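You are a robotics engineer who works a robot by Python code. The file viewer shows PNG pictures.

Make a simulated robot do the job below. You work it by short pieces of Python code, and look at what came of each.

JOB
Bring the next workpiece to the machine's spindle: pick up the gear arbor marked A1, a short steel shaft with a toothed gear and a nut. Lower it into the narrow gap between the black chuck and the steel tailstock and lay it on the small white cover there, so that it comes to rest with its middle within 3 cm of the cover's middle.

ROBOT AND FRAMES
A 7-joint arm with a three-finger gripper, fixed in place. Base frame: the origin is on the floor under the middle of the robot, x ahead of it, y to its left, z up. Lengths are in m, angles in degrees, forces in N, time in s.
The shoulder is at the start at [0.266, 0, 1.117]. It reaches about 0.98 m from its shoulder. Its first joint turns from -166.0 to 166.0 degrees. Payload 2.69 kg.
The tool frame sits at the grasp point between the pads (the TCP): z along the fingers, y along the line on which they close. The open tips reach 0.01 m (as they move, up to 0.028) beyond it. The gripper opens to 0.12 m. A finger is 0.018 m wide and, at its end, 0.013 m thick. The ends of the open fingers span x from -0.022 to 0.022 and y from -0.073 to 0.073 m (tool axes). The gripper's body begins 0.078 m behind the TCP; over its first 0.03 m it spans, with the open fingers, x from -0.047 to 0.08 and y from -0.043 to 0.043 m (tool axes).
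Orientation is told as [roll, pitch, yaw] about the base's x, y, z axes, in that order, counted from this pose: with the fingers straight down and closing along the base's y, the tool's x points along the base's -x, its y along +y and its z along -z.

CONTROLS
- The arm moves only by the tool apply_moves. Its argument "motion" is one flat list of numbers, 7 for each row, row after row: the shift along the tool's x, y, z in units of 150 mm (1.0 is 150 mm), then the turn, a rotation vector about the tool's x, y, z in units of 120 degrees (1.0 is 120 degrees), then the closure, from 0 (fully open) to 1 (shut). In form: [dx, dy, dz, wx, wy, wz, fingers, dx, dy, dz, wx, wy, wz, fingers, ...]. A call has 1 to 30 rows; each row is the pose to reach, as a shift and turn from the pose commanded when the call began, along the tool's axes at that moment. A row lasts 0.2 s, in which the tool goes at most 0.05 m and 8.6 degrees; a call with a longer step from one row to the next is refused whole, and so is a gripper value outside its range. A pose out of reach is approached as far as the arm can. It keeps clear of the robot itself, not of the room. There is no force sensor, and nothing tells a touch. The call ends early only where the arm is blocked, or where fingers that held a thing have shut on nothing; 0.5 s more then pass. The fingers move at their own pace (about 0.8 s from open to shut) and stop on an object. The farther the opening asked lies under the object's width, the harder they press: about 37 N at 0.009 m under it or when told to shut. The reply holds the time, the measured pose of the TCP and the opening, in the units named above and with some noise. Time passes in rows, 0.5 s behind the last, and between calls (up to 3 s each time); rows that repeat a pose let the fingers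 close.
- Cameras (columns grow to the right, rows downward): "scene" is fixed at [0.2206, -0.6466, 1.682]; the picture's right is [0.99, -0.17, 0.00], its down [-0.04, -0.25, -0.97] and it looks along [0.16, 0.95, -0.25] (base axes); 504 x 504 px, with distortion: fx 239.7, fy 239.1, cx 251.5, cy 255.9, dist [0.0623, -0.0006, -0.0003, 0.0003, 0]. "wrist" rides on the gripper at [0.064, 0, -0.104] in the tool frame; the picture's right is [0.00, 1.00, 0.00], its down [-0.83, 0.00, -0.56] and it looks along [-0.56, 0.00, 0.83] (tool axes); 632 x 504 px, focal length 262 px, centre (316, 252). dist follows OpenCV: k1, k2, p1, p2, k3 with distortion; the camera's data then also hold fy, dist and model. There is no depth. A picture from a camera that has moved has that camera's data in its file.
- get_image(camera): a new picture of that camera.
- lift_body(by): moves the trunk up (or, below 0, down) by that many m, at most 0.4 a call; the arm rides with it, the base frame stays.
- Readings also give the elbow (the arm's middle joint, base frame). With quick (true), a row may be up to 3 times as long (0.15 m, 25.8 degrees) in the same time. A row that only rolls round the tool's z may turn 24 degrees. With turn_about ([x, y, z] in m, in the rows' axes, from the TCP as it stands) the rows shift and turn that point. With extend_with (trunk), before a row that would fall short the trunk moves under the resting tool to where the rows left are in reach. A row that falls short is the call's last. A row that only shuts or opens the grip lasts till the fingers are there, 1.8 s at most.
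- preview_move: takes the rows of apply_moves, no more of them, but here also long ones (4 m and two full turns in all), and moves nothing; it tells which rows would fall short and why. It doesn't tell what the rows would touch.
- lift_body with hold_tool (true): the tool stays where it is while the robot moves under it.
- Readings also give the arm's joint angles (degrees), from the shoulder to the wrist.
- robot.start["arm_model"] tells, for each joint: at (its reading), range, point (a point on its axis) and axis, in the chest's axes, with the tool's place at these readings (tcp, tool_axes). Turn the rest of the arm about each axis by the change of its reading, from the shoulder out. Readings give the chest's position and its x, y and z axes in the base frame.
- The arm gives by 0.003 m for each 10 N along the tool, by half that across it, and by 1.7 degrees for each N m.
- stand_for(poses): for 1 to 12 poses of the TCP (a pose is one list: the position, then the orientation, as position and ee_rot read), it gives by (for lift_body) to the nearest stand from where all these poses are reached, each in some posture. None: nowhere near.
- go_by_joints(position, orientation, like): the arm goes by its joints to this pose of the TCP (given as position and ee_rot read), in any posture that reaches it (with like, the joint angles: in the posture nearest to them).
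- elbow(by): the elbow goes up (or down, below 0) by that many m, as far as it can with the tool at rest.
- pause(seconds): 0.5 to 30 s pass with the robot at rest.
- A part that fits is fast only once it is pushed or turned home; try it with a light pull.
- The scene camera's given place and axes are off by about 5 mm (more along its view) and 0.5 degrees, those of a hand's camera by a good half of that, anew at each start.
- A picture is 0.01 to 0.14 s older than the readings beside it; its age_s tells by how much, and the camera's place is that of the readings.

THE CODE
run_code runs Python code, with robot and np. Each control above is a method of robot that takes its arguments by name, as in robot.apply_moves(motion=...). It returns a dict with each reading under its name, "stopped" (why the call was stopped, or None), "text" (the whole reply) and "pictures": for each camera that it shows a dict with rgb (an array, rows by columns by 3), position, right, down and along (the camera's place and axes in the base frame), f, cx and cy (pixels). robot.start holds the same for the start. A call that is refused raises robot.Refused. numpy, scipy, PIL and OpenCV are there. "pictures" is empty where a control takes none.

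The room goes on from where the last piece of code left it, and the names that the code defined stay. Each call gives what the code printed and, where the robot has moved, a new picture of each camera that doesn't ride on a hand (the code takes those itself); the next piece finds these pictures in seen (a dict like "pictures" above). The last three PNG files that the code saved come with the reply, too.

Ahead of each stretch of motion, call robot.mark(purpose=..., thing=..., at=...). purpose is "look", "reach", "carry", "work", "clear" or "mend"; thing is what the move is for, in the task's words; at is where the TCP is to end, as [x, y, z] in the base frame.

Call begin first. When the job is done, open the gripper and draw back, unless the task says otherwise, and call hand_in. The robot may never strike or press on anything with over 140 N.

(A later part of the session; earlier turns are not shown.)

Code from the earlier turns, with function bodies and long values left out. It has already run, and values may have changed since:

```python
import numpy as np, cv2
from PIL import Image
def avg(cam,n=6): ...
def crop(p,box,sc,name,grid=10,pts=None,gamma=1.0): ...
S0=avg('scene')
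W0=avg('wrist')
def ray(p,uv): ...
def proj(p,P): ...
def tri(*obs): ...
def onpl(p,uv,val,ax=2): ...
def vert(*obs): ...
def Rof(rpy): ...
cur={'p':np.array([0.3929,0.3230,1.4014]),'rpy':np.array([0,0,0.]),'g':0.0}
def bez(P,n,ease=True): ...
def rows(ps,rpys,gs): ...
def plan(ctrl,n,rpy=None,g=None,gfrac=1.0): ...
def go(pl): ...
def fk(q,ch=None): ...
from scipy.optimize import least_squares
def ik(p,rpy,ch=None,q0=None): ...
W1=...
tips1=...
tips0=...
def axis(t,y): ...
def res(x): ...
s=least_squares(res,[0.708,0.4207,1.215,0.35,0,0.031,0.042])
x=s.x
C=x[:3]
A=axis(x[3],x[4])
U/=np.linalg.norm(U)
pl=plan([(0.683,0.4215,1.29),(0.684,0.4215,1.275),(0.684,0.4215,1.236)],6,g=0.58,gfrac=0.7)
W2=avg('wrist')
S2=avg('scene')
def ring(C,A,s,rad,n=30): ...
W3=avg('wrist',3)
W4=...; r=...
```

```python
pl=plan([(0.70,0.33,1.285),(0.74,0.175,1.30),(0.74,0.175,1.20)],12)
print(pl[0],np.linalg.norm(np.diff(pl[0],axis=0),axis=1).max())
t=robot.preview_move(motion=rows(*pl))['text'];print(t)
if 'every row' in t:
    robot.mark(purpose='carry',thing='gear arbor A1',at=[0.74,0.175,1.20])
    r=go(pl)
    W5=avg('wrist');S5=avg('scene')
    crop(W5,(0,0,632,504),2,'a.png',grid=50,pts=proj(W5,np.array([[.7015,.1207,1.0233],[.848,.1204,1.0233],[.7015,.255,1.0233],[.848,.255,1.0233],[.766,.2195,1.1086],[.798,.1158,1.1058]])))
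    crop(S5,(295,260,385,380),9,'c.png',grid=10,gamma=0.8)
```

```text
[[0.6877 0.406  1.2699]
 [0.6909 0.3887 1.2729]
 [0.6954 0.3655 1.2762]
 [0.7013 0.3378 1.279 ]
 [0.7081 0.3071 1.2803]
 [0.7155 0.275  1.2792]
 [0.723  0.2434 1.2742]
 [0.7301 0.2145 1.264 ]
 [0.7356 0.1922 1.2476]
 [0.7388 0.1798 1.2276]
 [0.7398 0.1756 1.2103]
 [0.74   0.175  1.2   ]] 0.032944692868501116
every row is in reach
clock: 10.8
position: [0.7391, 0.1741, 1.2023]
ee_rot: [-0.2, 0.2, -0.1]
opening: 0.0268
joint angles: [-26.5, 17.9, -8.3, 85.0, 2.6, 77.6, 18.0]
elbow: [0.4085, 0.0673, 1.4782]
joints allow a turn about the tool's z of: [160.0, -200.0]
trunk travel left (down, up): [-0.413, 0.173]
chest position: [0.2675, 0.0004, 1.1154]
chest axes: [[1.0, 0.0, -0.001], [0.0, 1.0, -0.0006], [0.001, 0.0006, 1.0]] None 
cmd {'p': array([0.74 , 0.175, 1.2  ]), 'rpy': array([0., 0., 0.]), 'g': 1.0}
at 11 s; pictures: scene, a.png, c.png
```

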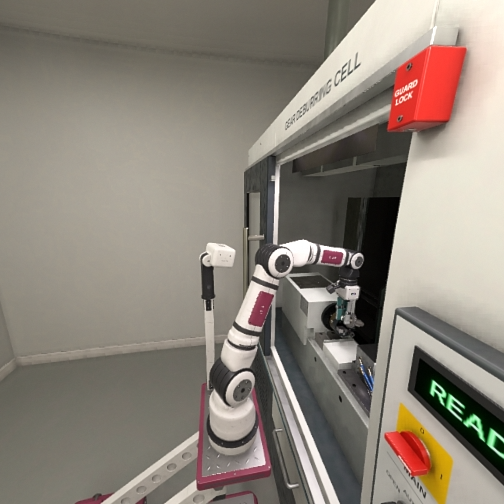

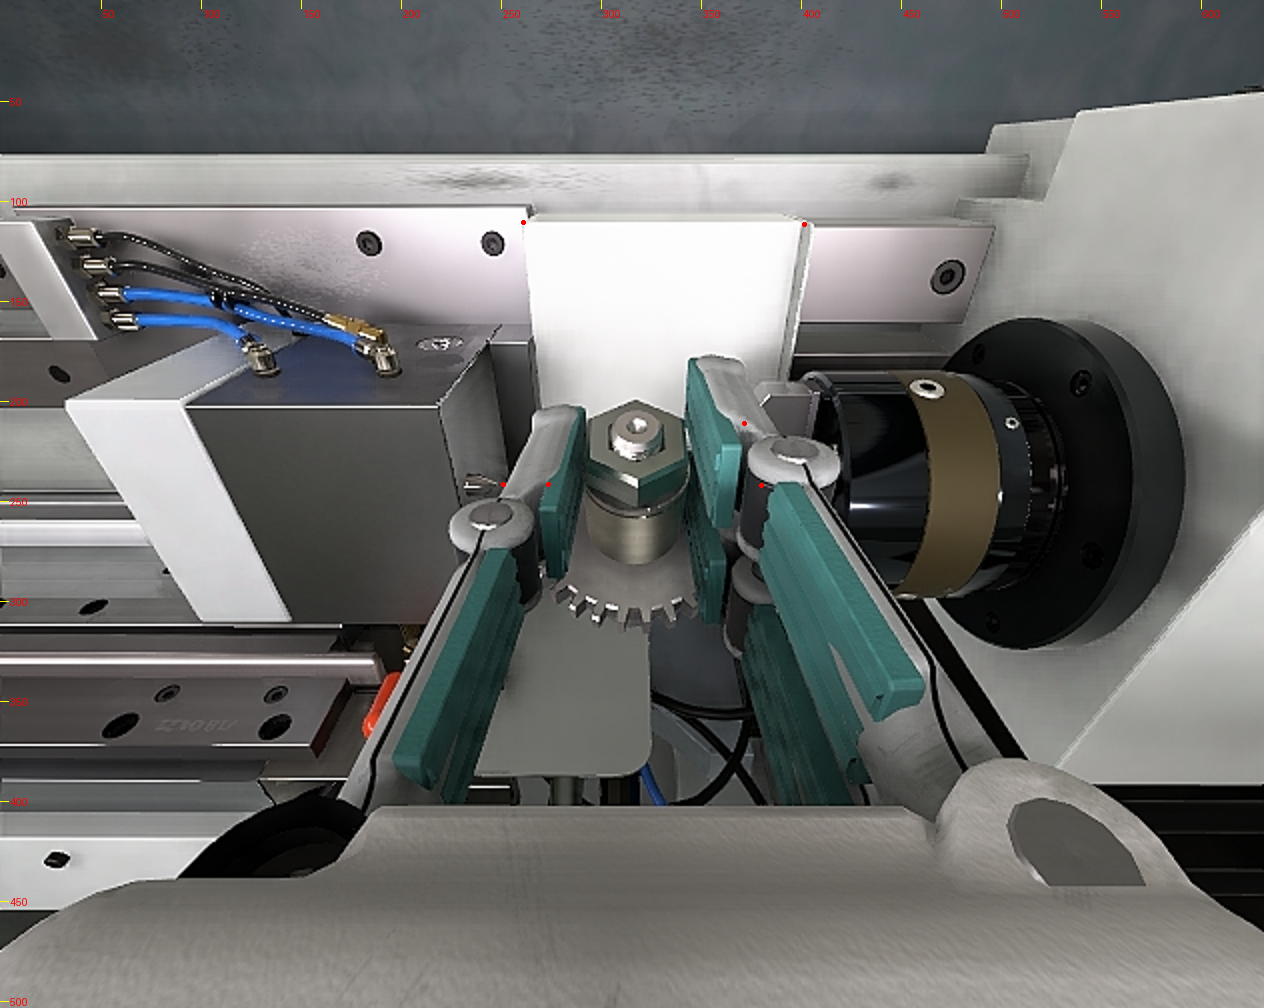

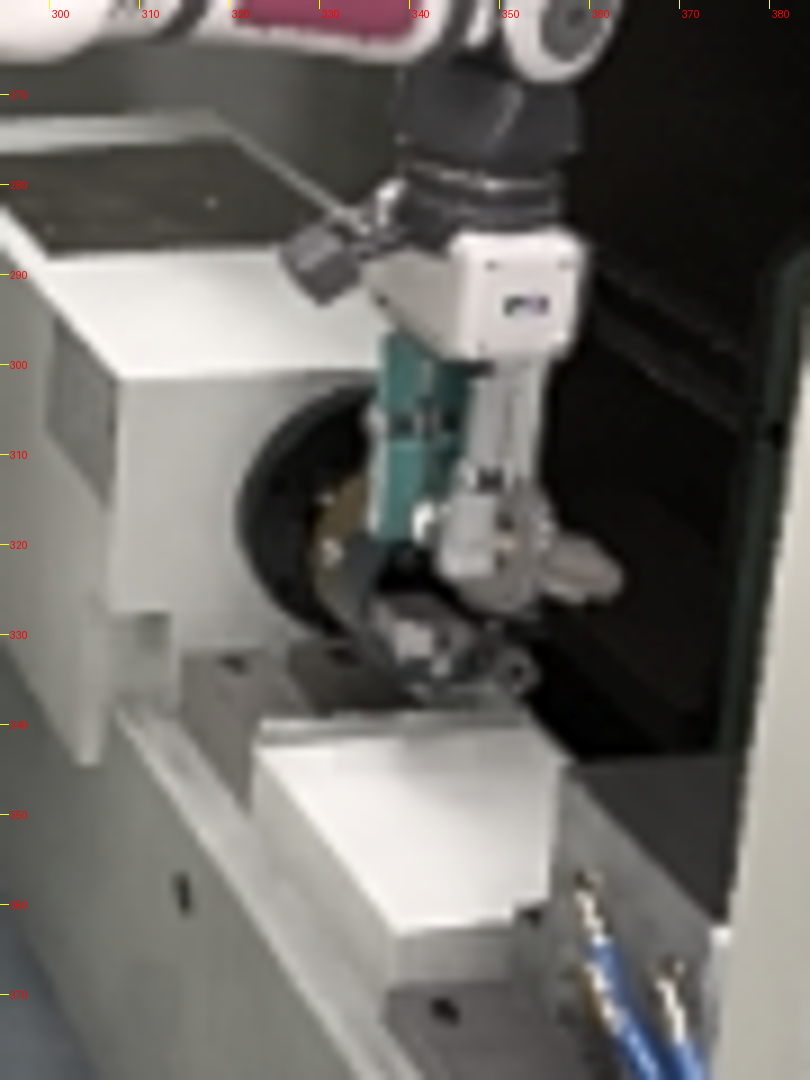

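```python
def tiles(obs,name,h=12,sc=14):
    ims=[]
    for p,uv in obs:
        u,v=int(uv[0]),int(uv[1]);crop(p,(u-h,v-h,u+h,v+h),sc,'t.bmp',grid=4,pts=[uv],gamma=2);ims.append(np.array(Image.open('t.bmp')))
    Image.fromarray(np.hstack(ims)).save(name)
Pc=np.array([.7015,.1207,1.0233]);Ph=np.array([0.6605,0.3499,1.1835])
tiles([(p,proj(p,Pc)[0]) for p in (W0,W1,W2,W5)],'a.png')
tiles([(p,proj(p,Ph)[0]) for p in (W0,W1,W2,W4)],'b.png')
print([proj(p,Pc)[0] for p in (W0,W1,W2,W5)],[proj(p,Ph)[0] for p in (W0,W1,W2,W4)])
print(W5['position']+[0.064,0,-0.104],W5['along'],W5['right'])
print('hole2',*tri((W0,(197,268)),(W1,(60,140.5)),(W2,(14.5,165.2)),(W5,(184,121.3))))
```

```text
[array([228.4175, 269.9756]), array([103.9179, 134.0066]), array([ 61.6568, 159.7411]), array([261.3452, 110.8255])] [array([331.2067, 308.3003]), array([237.6811, 115.9618]), array([195.2554, 161.5578]), array([221.3114, 148.1496])]
[0.739  0.1739 1.2024] [ 0.5536 -0.0002 -0.8328] [-0.0053  1.     -0.0038]
hole2 [0.7144 0.0345 0.9996] [0.5, 0.2, 0.3, 1.3]
at 11 s; pictures: a.png, b.png
```

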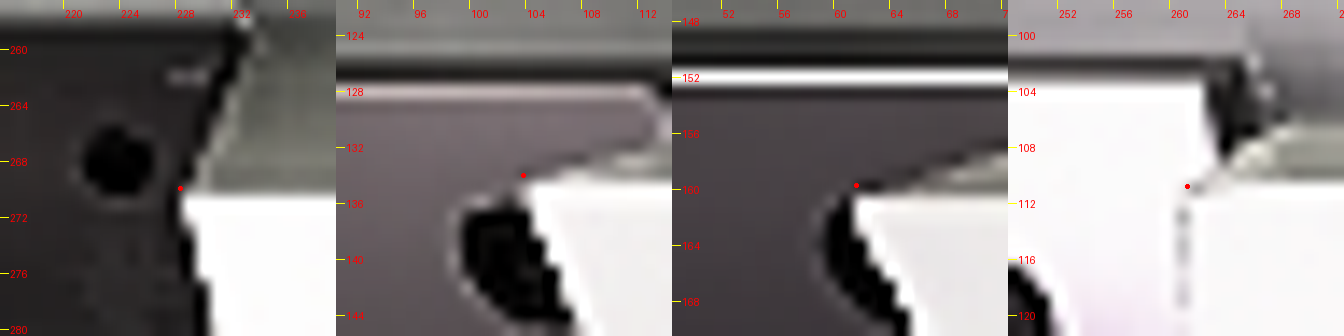

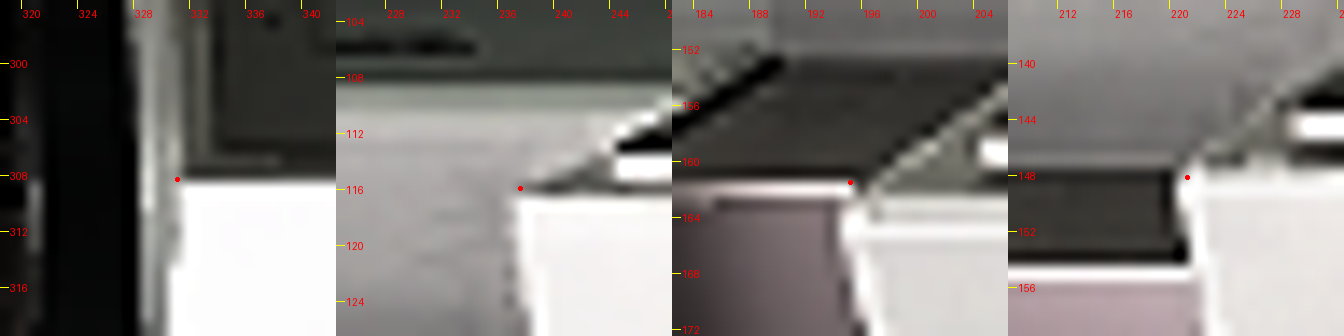

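```python
zs=[1.19,1.172,1.15,1.128,1.108,1.093,1.083,1.0775,1.075]
ps=[np.array([0.74+0.001*(i+1)/9,0.175+0.002*(i+1)/9,z]) for i,z in enumerate(zs)]
pl=(ps,[cur['rpy']]*9,[1.0]*9)
t=robot.preview_move(motion=rows(*pl))['text'];print(t)
if 'every row' in t:
    robot.mark(purpose='carry',thing='gear arbor A1',at=[0.741,0.177,1.075])
    r=go(pl)
    W6=avg('wrist');S6=avg('scene')
    print(W6['position']+[0.064,0,-0.104],W6['along'],W6['right'])
    crop(W6,(0,0,632,504),2,'a.png',grid=50,pts=proj(W6,np.array([[.7015,.1207,1.0233],[.848,.1204,1.0233],[.7015,.255,1.0233],[.848,.255,1.0233],[.766,.2195,1.1086],[.798,.1158,1.1058]])))
    crop(W6,(200,140,440,370),4,'b.png',pts=proj(W2,np.r_[ring(C,A,0,0.0305),[C-0.042*A]]))
    crop(S6,(305,290,385,380),12,'c.png',grid=10,gamma=0.8)
```

```text
every row is in reach
clock: 12.8
position: [0.7399, 0.1773, 1.0792]
ee_rot: [-0.1, -0.1, 0.0]
opening: 0.0268
joint angles: [-26.2, 22.9, -7.4, 98.5, 3.2, 58.7, 17.7]
elbow: [0.4375, 0.0771, 1.4659]
joints allow a turn about the tool's z of: [200.0, -240.0]
trunk travel left (down, up): [-0.413, 0.173]
chest position: [0.2673, 0.0004, 1.1155]
chest axes: [[1.0, 0.0, -0.0008], [0.0, 1.0, -0.0005], [0.0008, 0.0005, 1.0]] None 
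cmd {'p': array([0.741, 0.177, 1.075]), 'rpy': array([0., 0., 0.]), 'g': 1.0}
[0.7397 0.1768 1.0776] [ 0.5548  0.0003 -0.8319] [-0.0041  1.     -0.0023]
at 13 s; pictures: scene, a.png, b.png, c.png
```

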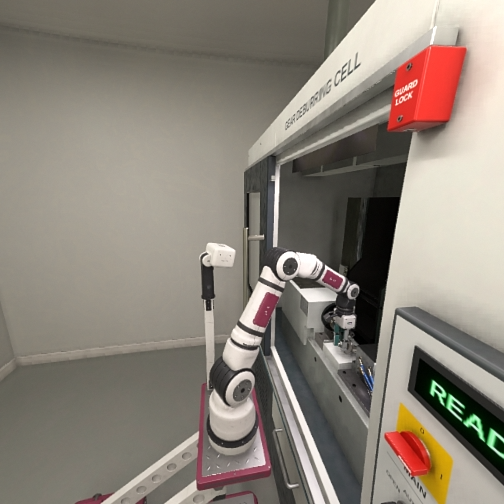

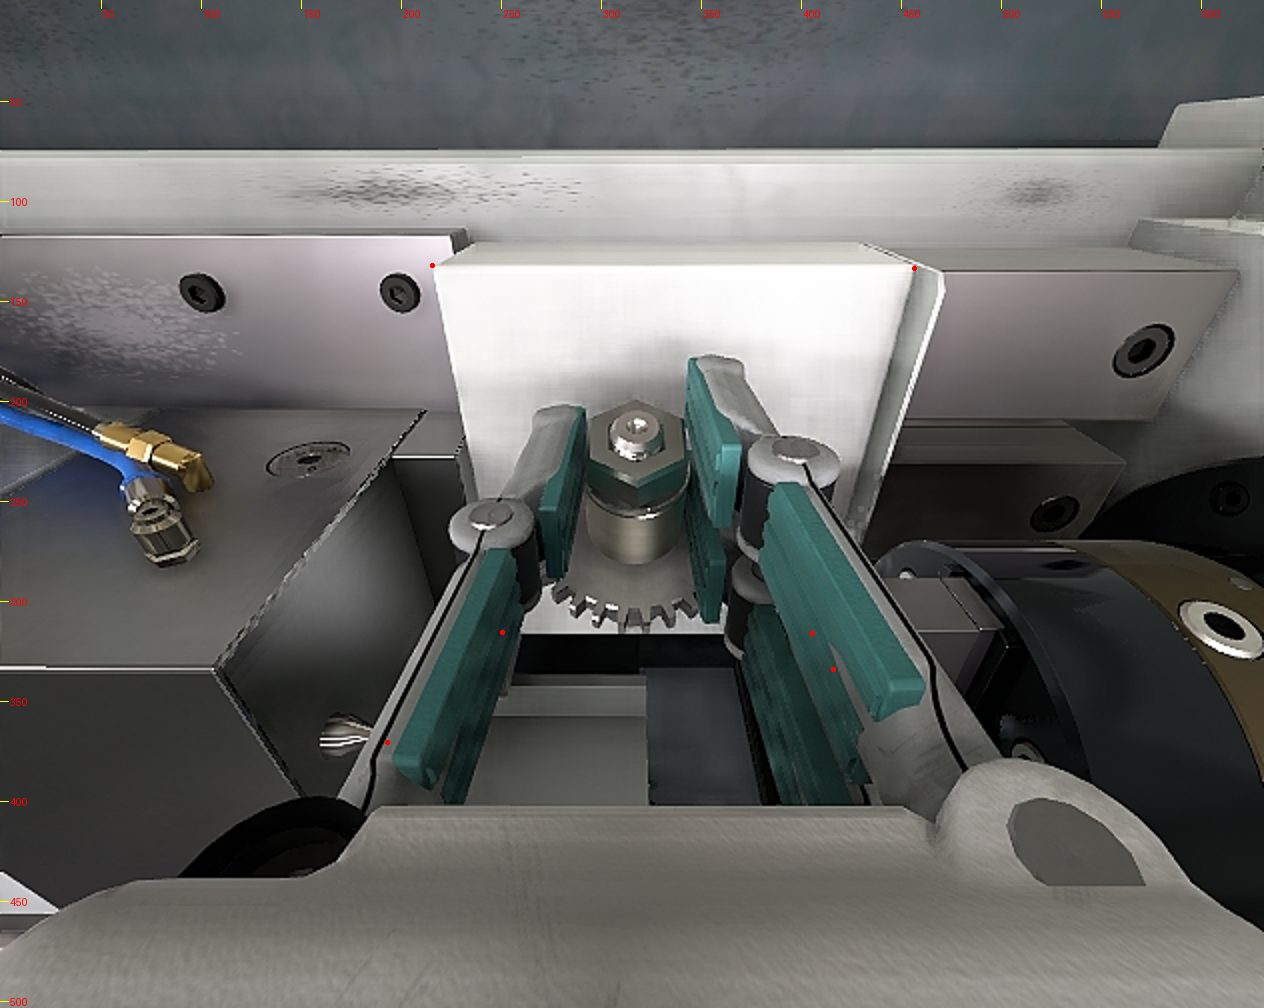

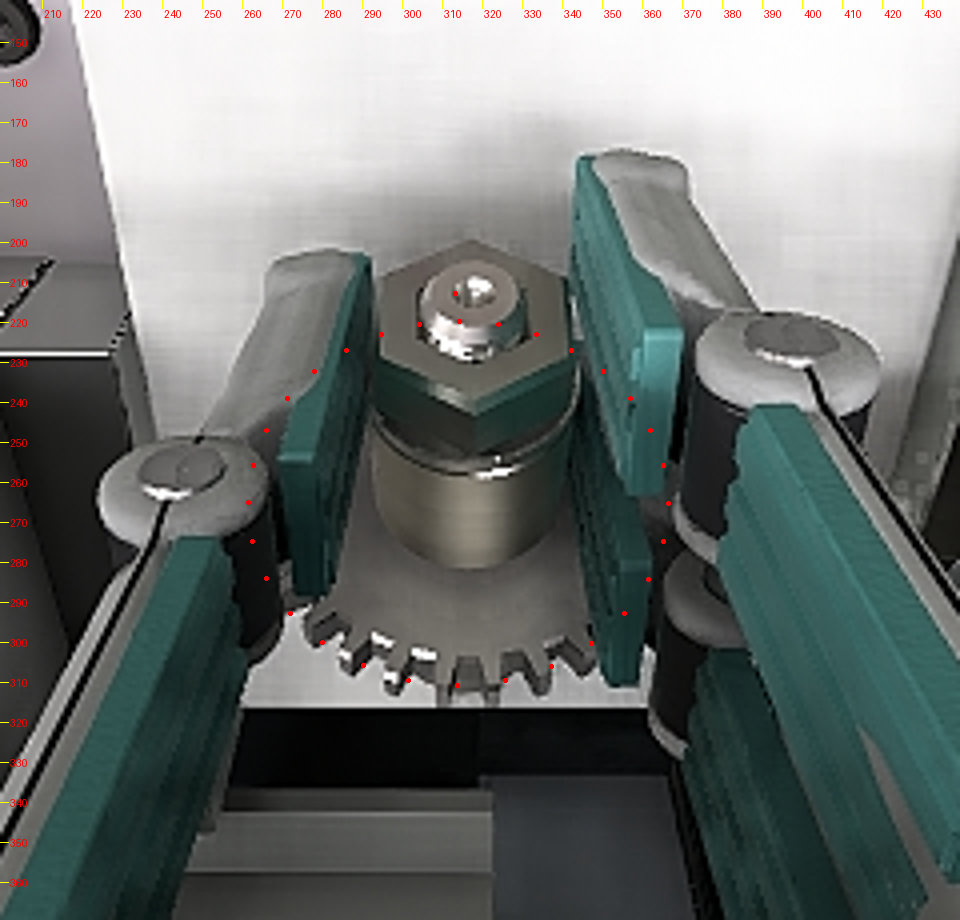

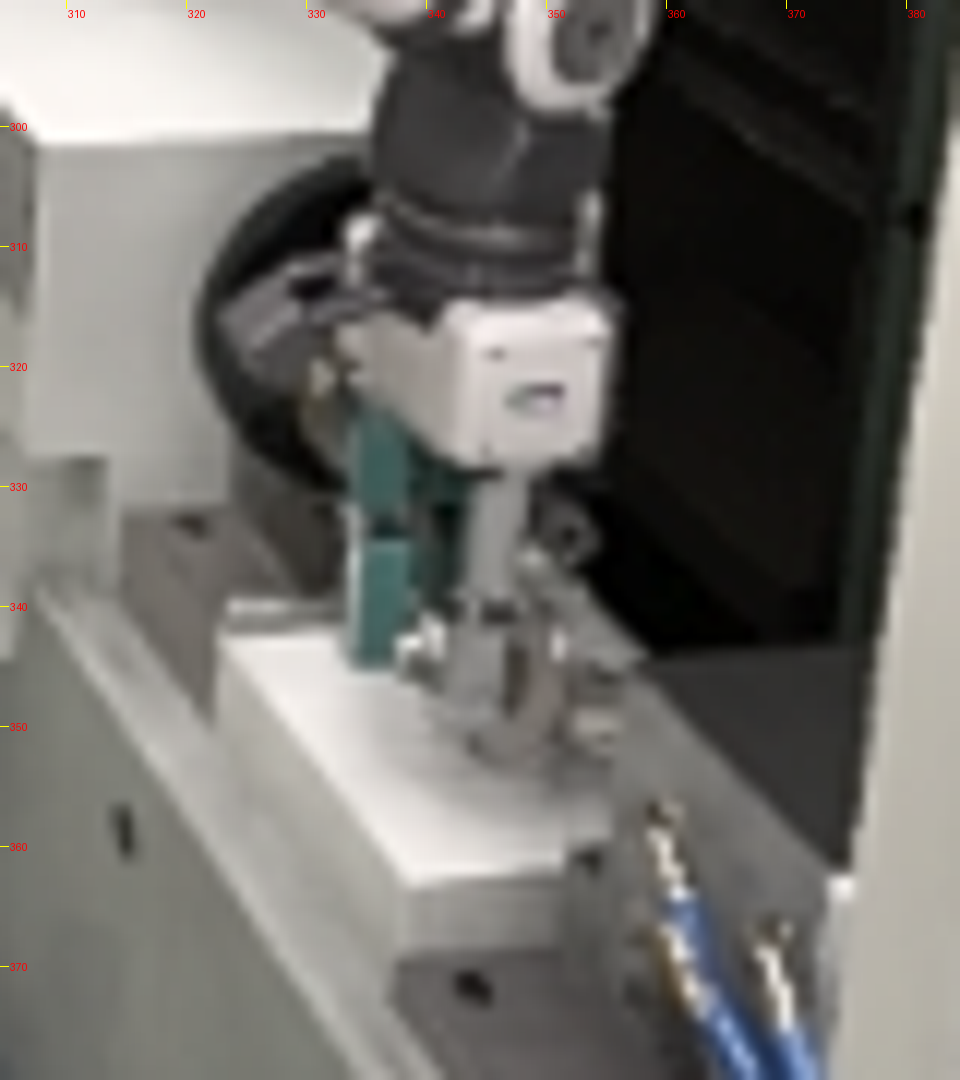

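```python
robot.mark(purpose='clear',thing='gear arbor A1',at=[0.741,0.177,1.075])
r=go(([cur['p']]*2,[cur['rpy']]*2,[0.76,0.67]))
W7=avg('wrist',3);S7=avg('scene')
crop(W7,(200,140,440,370),4,'b.png',pts=proj(W2,np.r_[ring(C,A,0,0.0305),[C-0.042*A]]))
crop(S7,(305,290,385,380),10,'c.png',grid=10,gamma=0.8)
```

```text
clock: 13.7
position: [0.7403, 0.1763, 1.0774]
ee_rot: [-0.2, -0.1, 0.0]
opening: 0.0401
joint angles: [-26.2, 23.0, -7.4, 98.6, 3.2, 58.6, 17.7]
elbow: [0.4371, 0.0808, 1.4646]
joints allow a turn about the tool's z of: [200.0, -240.0]
trunk travel left (down, up): [-0.413, 0.173]
chest position: [0.2674, 0.0004, 1.1154]
chest axes: [[1.0, 0.0, -0.0009], [0.0, 1.0, -0.0005], [0.0009, 0.0005, 1.0]] None 
cmd {'p': array([0.741, 0.177, 1.075]), 'rpy': array([0., 0., 0.]), 'g': 0.67}
at 14 s; pictures: scene, b.png, c.png
```

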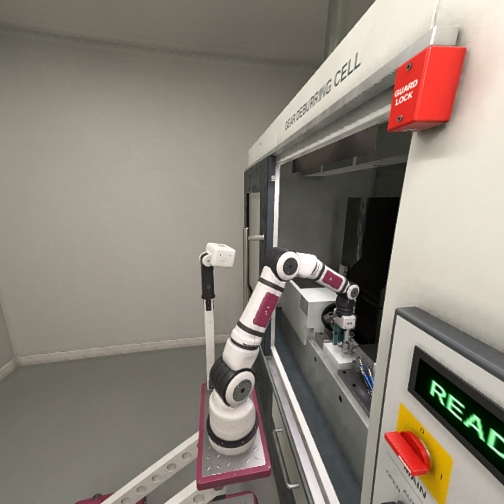

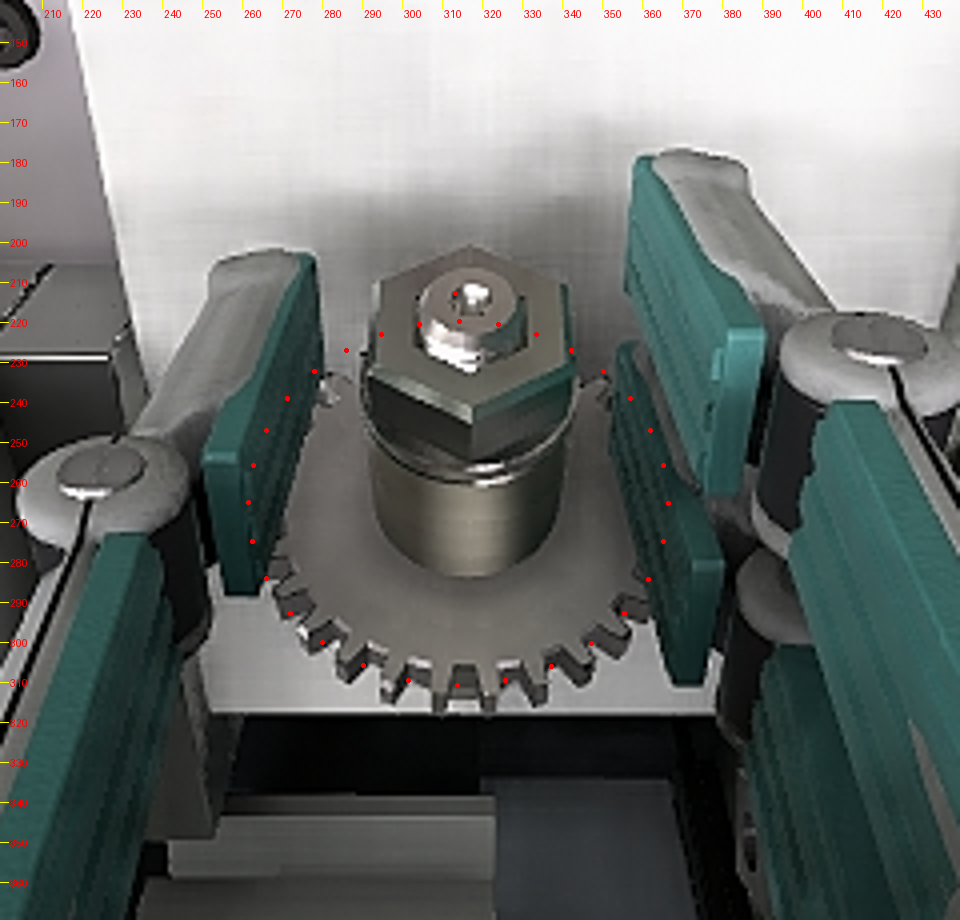

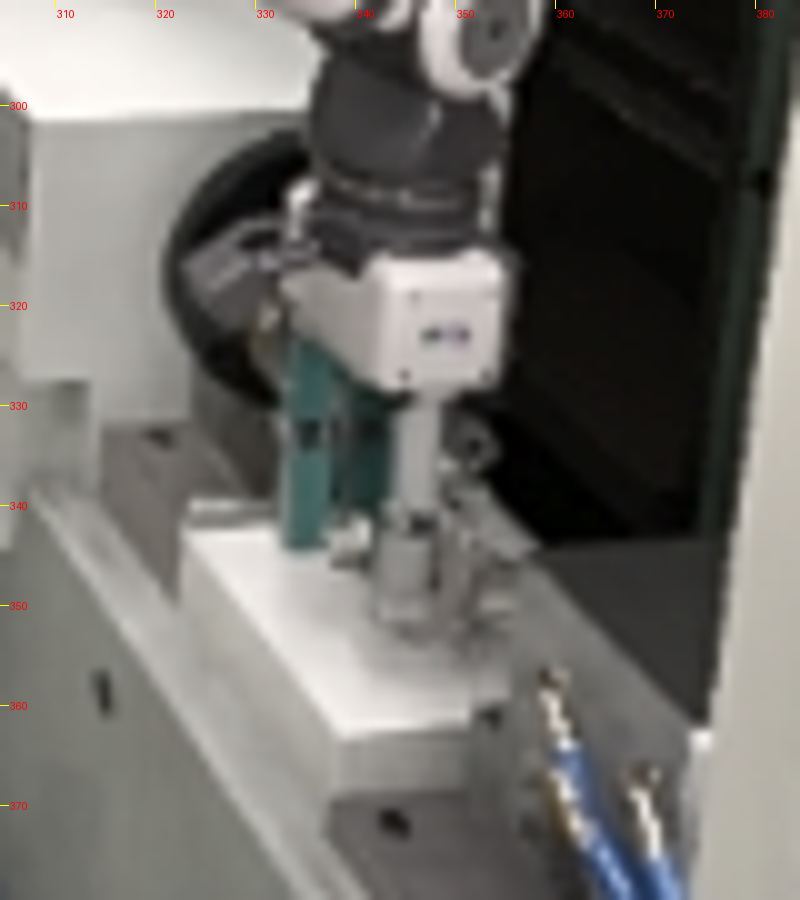

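```python
ps,rp,gs=plan([(0.738,0.177,1.15),(0.72,0.172,1.23),(0.64,0.172,1.28)],11)
gs=[0.67]*6+[0.55,0.4,0.25,0.1,0.0]
print(np.c_[ps,gs])
t=robot.preview_move(motion=rows(ps,rp,gs))['text'];print(t)
if 'every row' in t:
    robot.mark(purpose='clear',thing='gear arbor A1',at=[0.64,0.172,1.28])
    r=go((ps,rp,gs))
    W8=avg('wrist');S8=avg('scene')
    C2=C+[0.0577,-0.2435,-0.1603]
    crop(W8,(0,0,632,504),2,'a.png',grid=50)
    crop(W8,(245,160,405,310),6,'b.png',pts=proj(W8,np.r_[ring(C2,A,0,0.0305),[C2-0.042*A],[[.7015,.1207,1.0233],[.848,.1204,1.0233],[.7015,.255,1.0233],[.848,.255,1.0233]]]))
    crop(S8,(305,290,385,380),10,'c.png',grid=10,gamma=0.8)
    print('middle',C2+0.01*A,'offset',(C2+0.01*A)[:2]-[0.7748,0.1877])
```

```text
[[0.7405 0.177  1.0846 0.67  ]
 [0.7393 0.1768 1.1014 0.67  ]
 [0.7365 0.1764 1.1238 0.67  ]
 [0.7314 0.1757 1.1499 0.67  ]
 [0.723  0.1748 1.1776 0.67  ]
 [0.7109 0.1739 1.2048 0.67  ]
 [0.6955 0.173  1.2293 0.55  ]
 [0.6782 0.1724 1.2495 0.4   ]
 [0.6616 0.1721 1.2646 0.25  ]
 [0.648  0.172  1.2747 0.1   ]
 [0.64   0.172  1.28   0.    ]]
every row is in reach
clock: 16.5
position: [0.6385, 0.1712, 1.2828]
ee_rot: [0.1, 0.1, 0.0]
opening: 0.1195
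joint angles: [-29.6, 3.1, -5.3, 91.1, 0.4, 85.8, 24.2]
elbow: [0.3167, 0.0262, 1.505]
joints allow a turn about the tool's z of: [150.0, -190.0]
trunk travel left (down, up): [-0.413, 0.173]
chest position: [0.2672, 0.0003, 1.1155]
chest axes: [[1.0, 0.0, -0.0008], [0.0, 1.0, -0.0005], [0.0008, 0.0005, 1.0]] None 
cmd {'p': array([0.64 , 0.172, 1.28 ]), 'rpy': array([0., 0., 0.]), 'g': 0.0}
middle [0.7748 0.1765 1.0524] offset [ 0.     -0.0112]
at 16 s; pictures: scene, a.png, b.png, c.png
```

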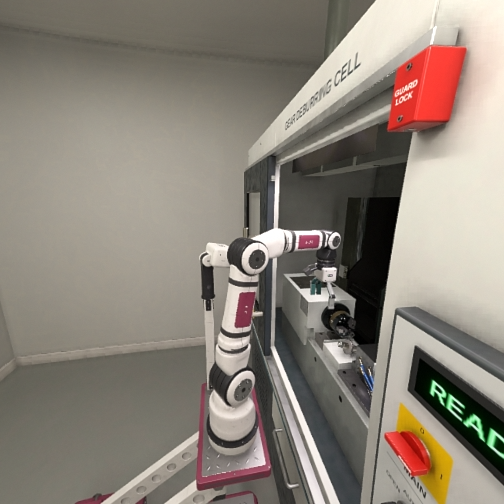

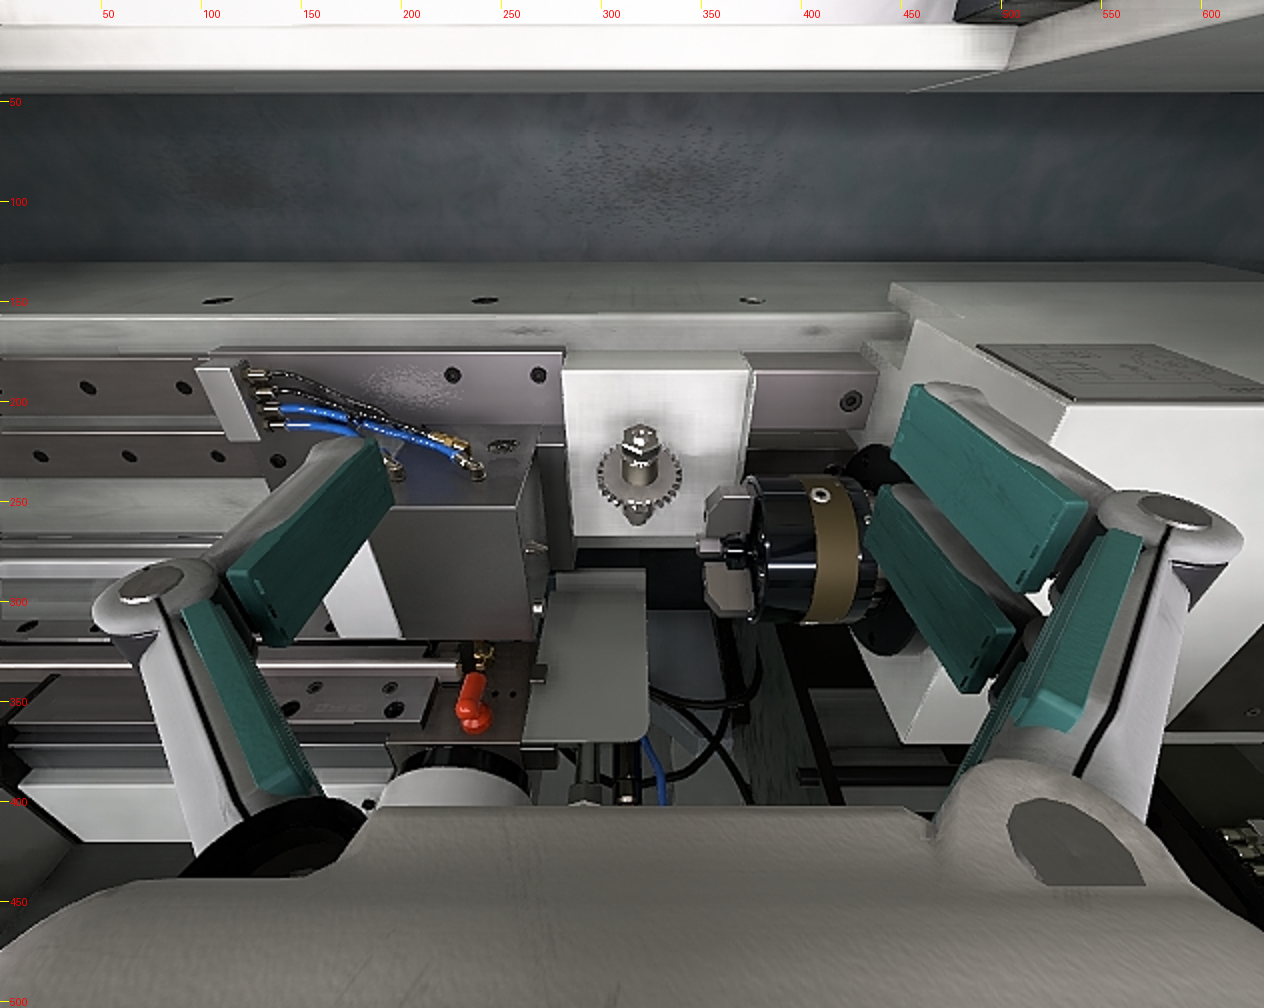

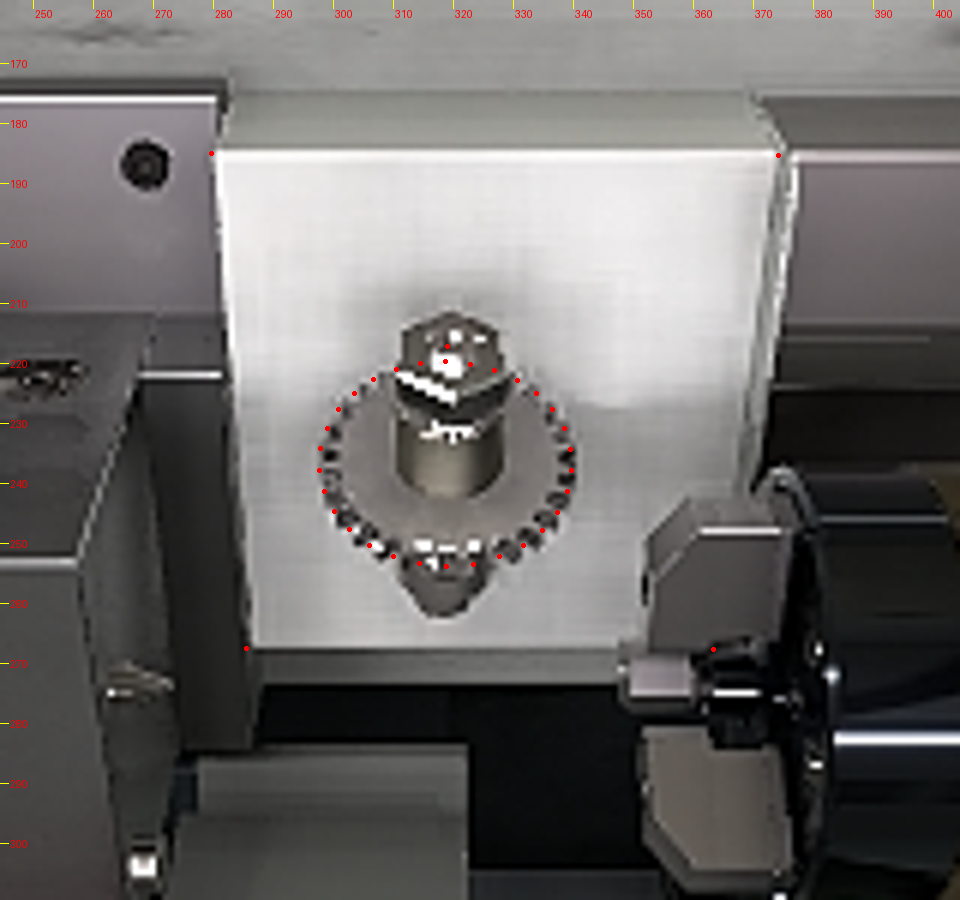

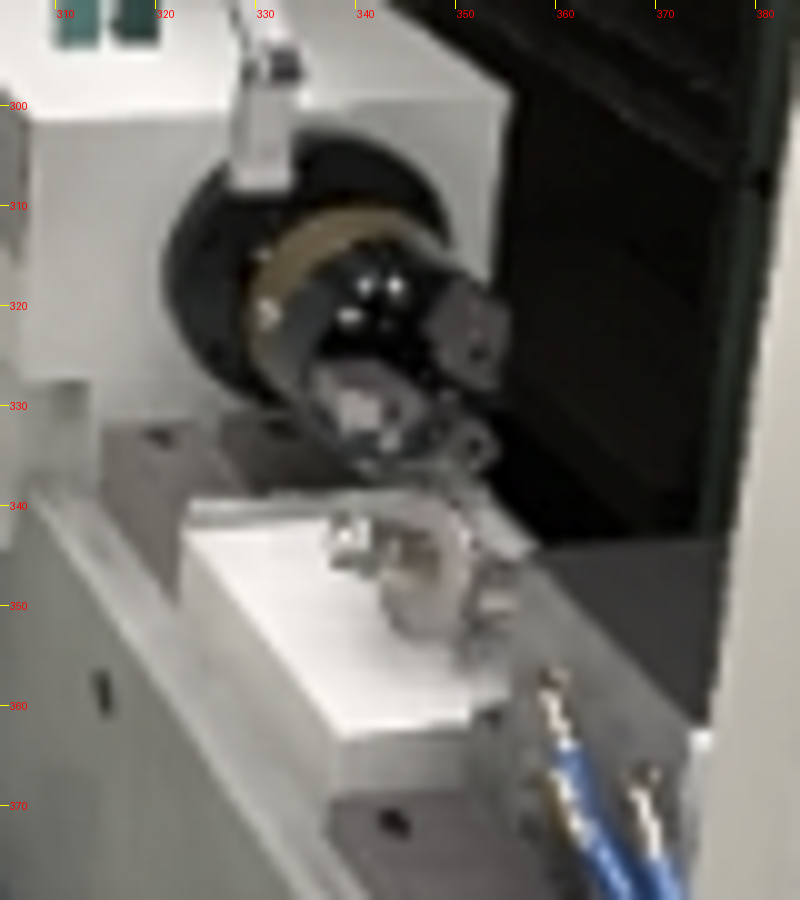

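Request:
hand_in()

```text
Handed in.
```

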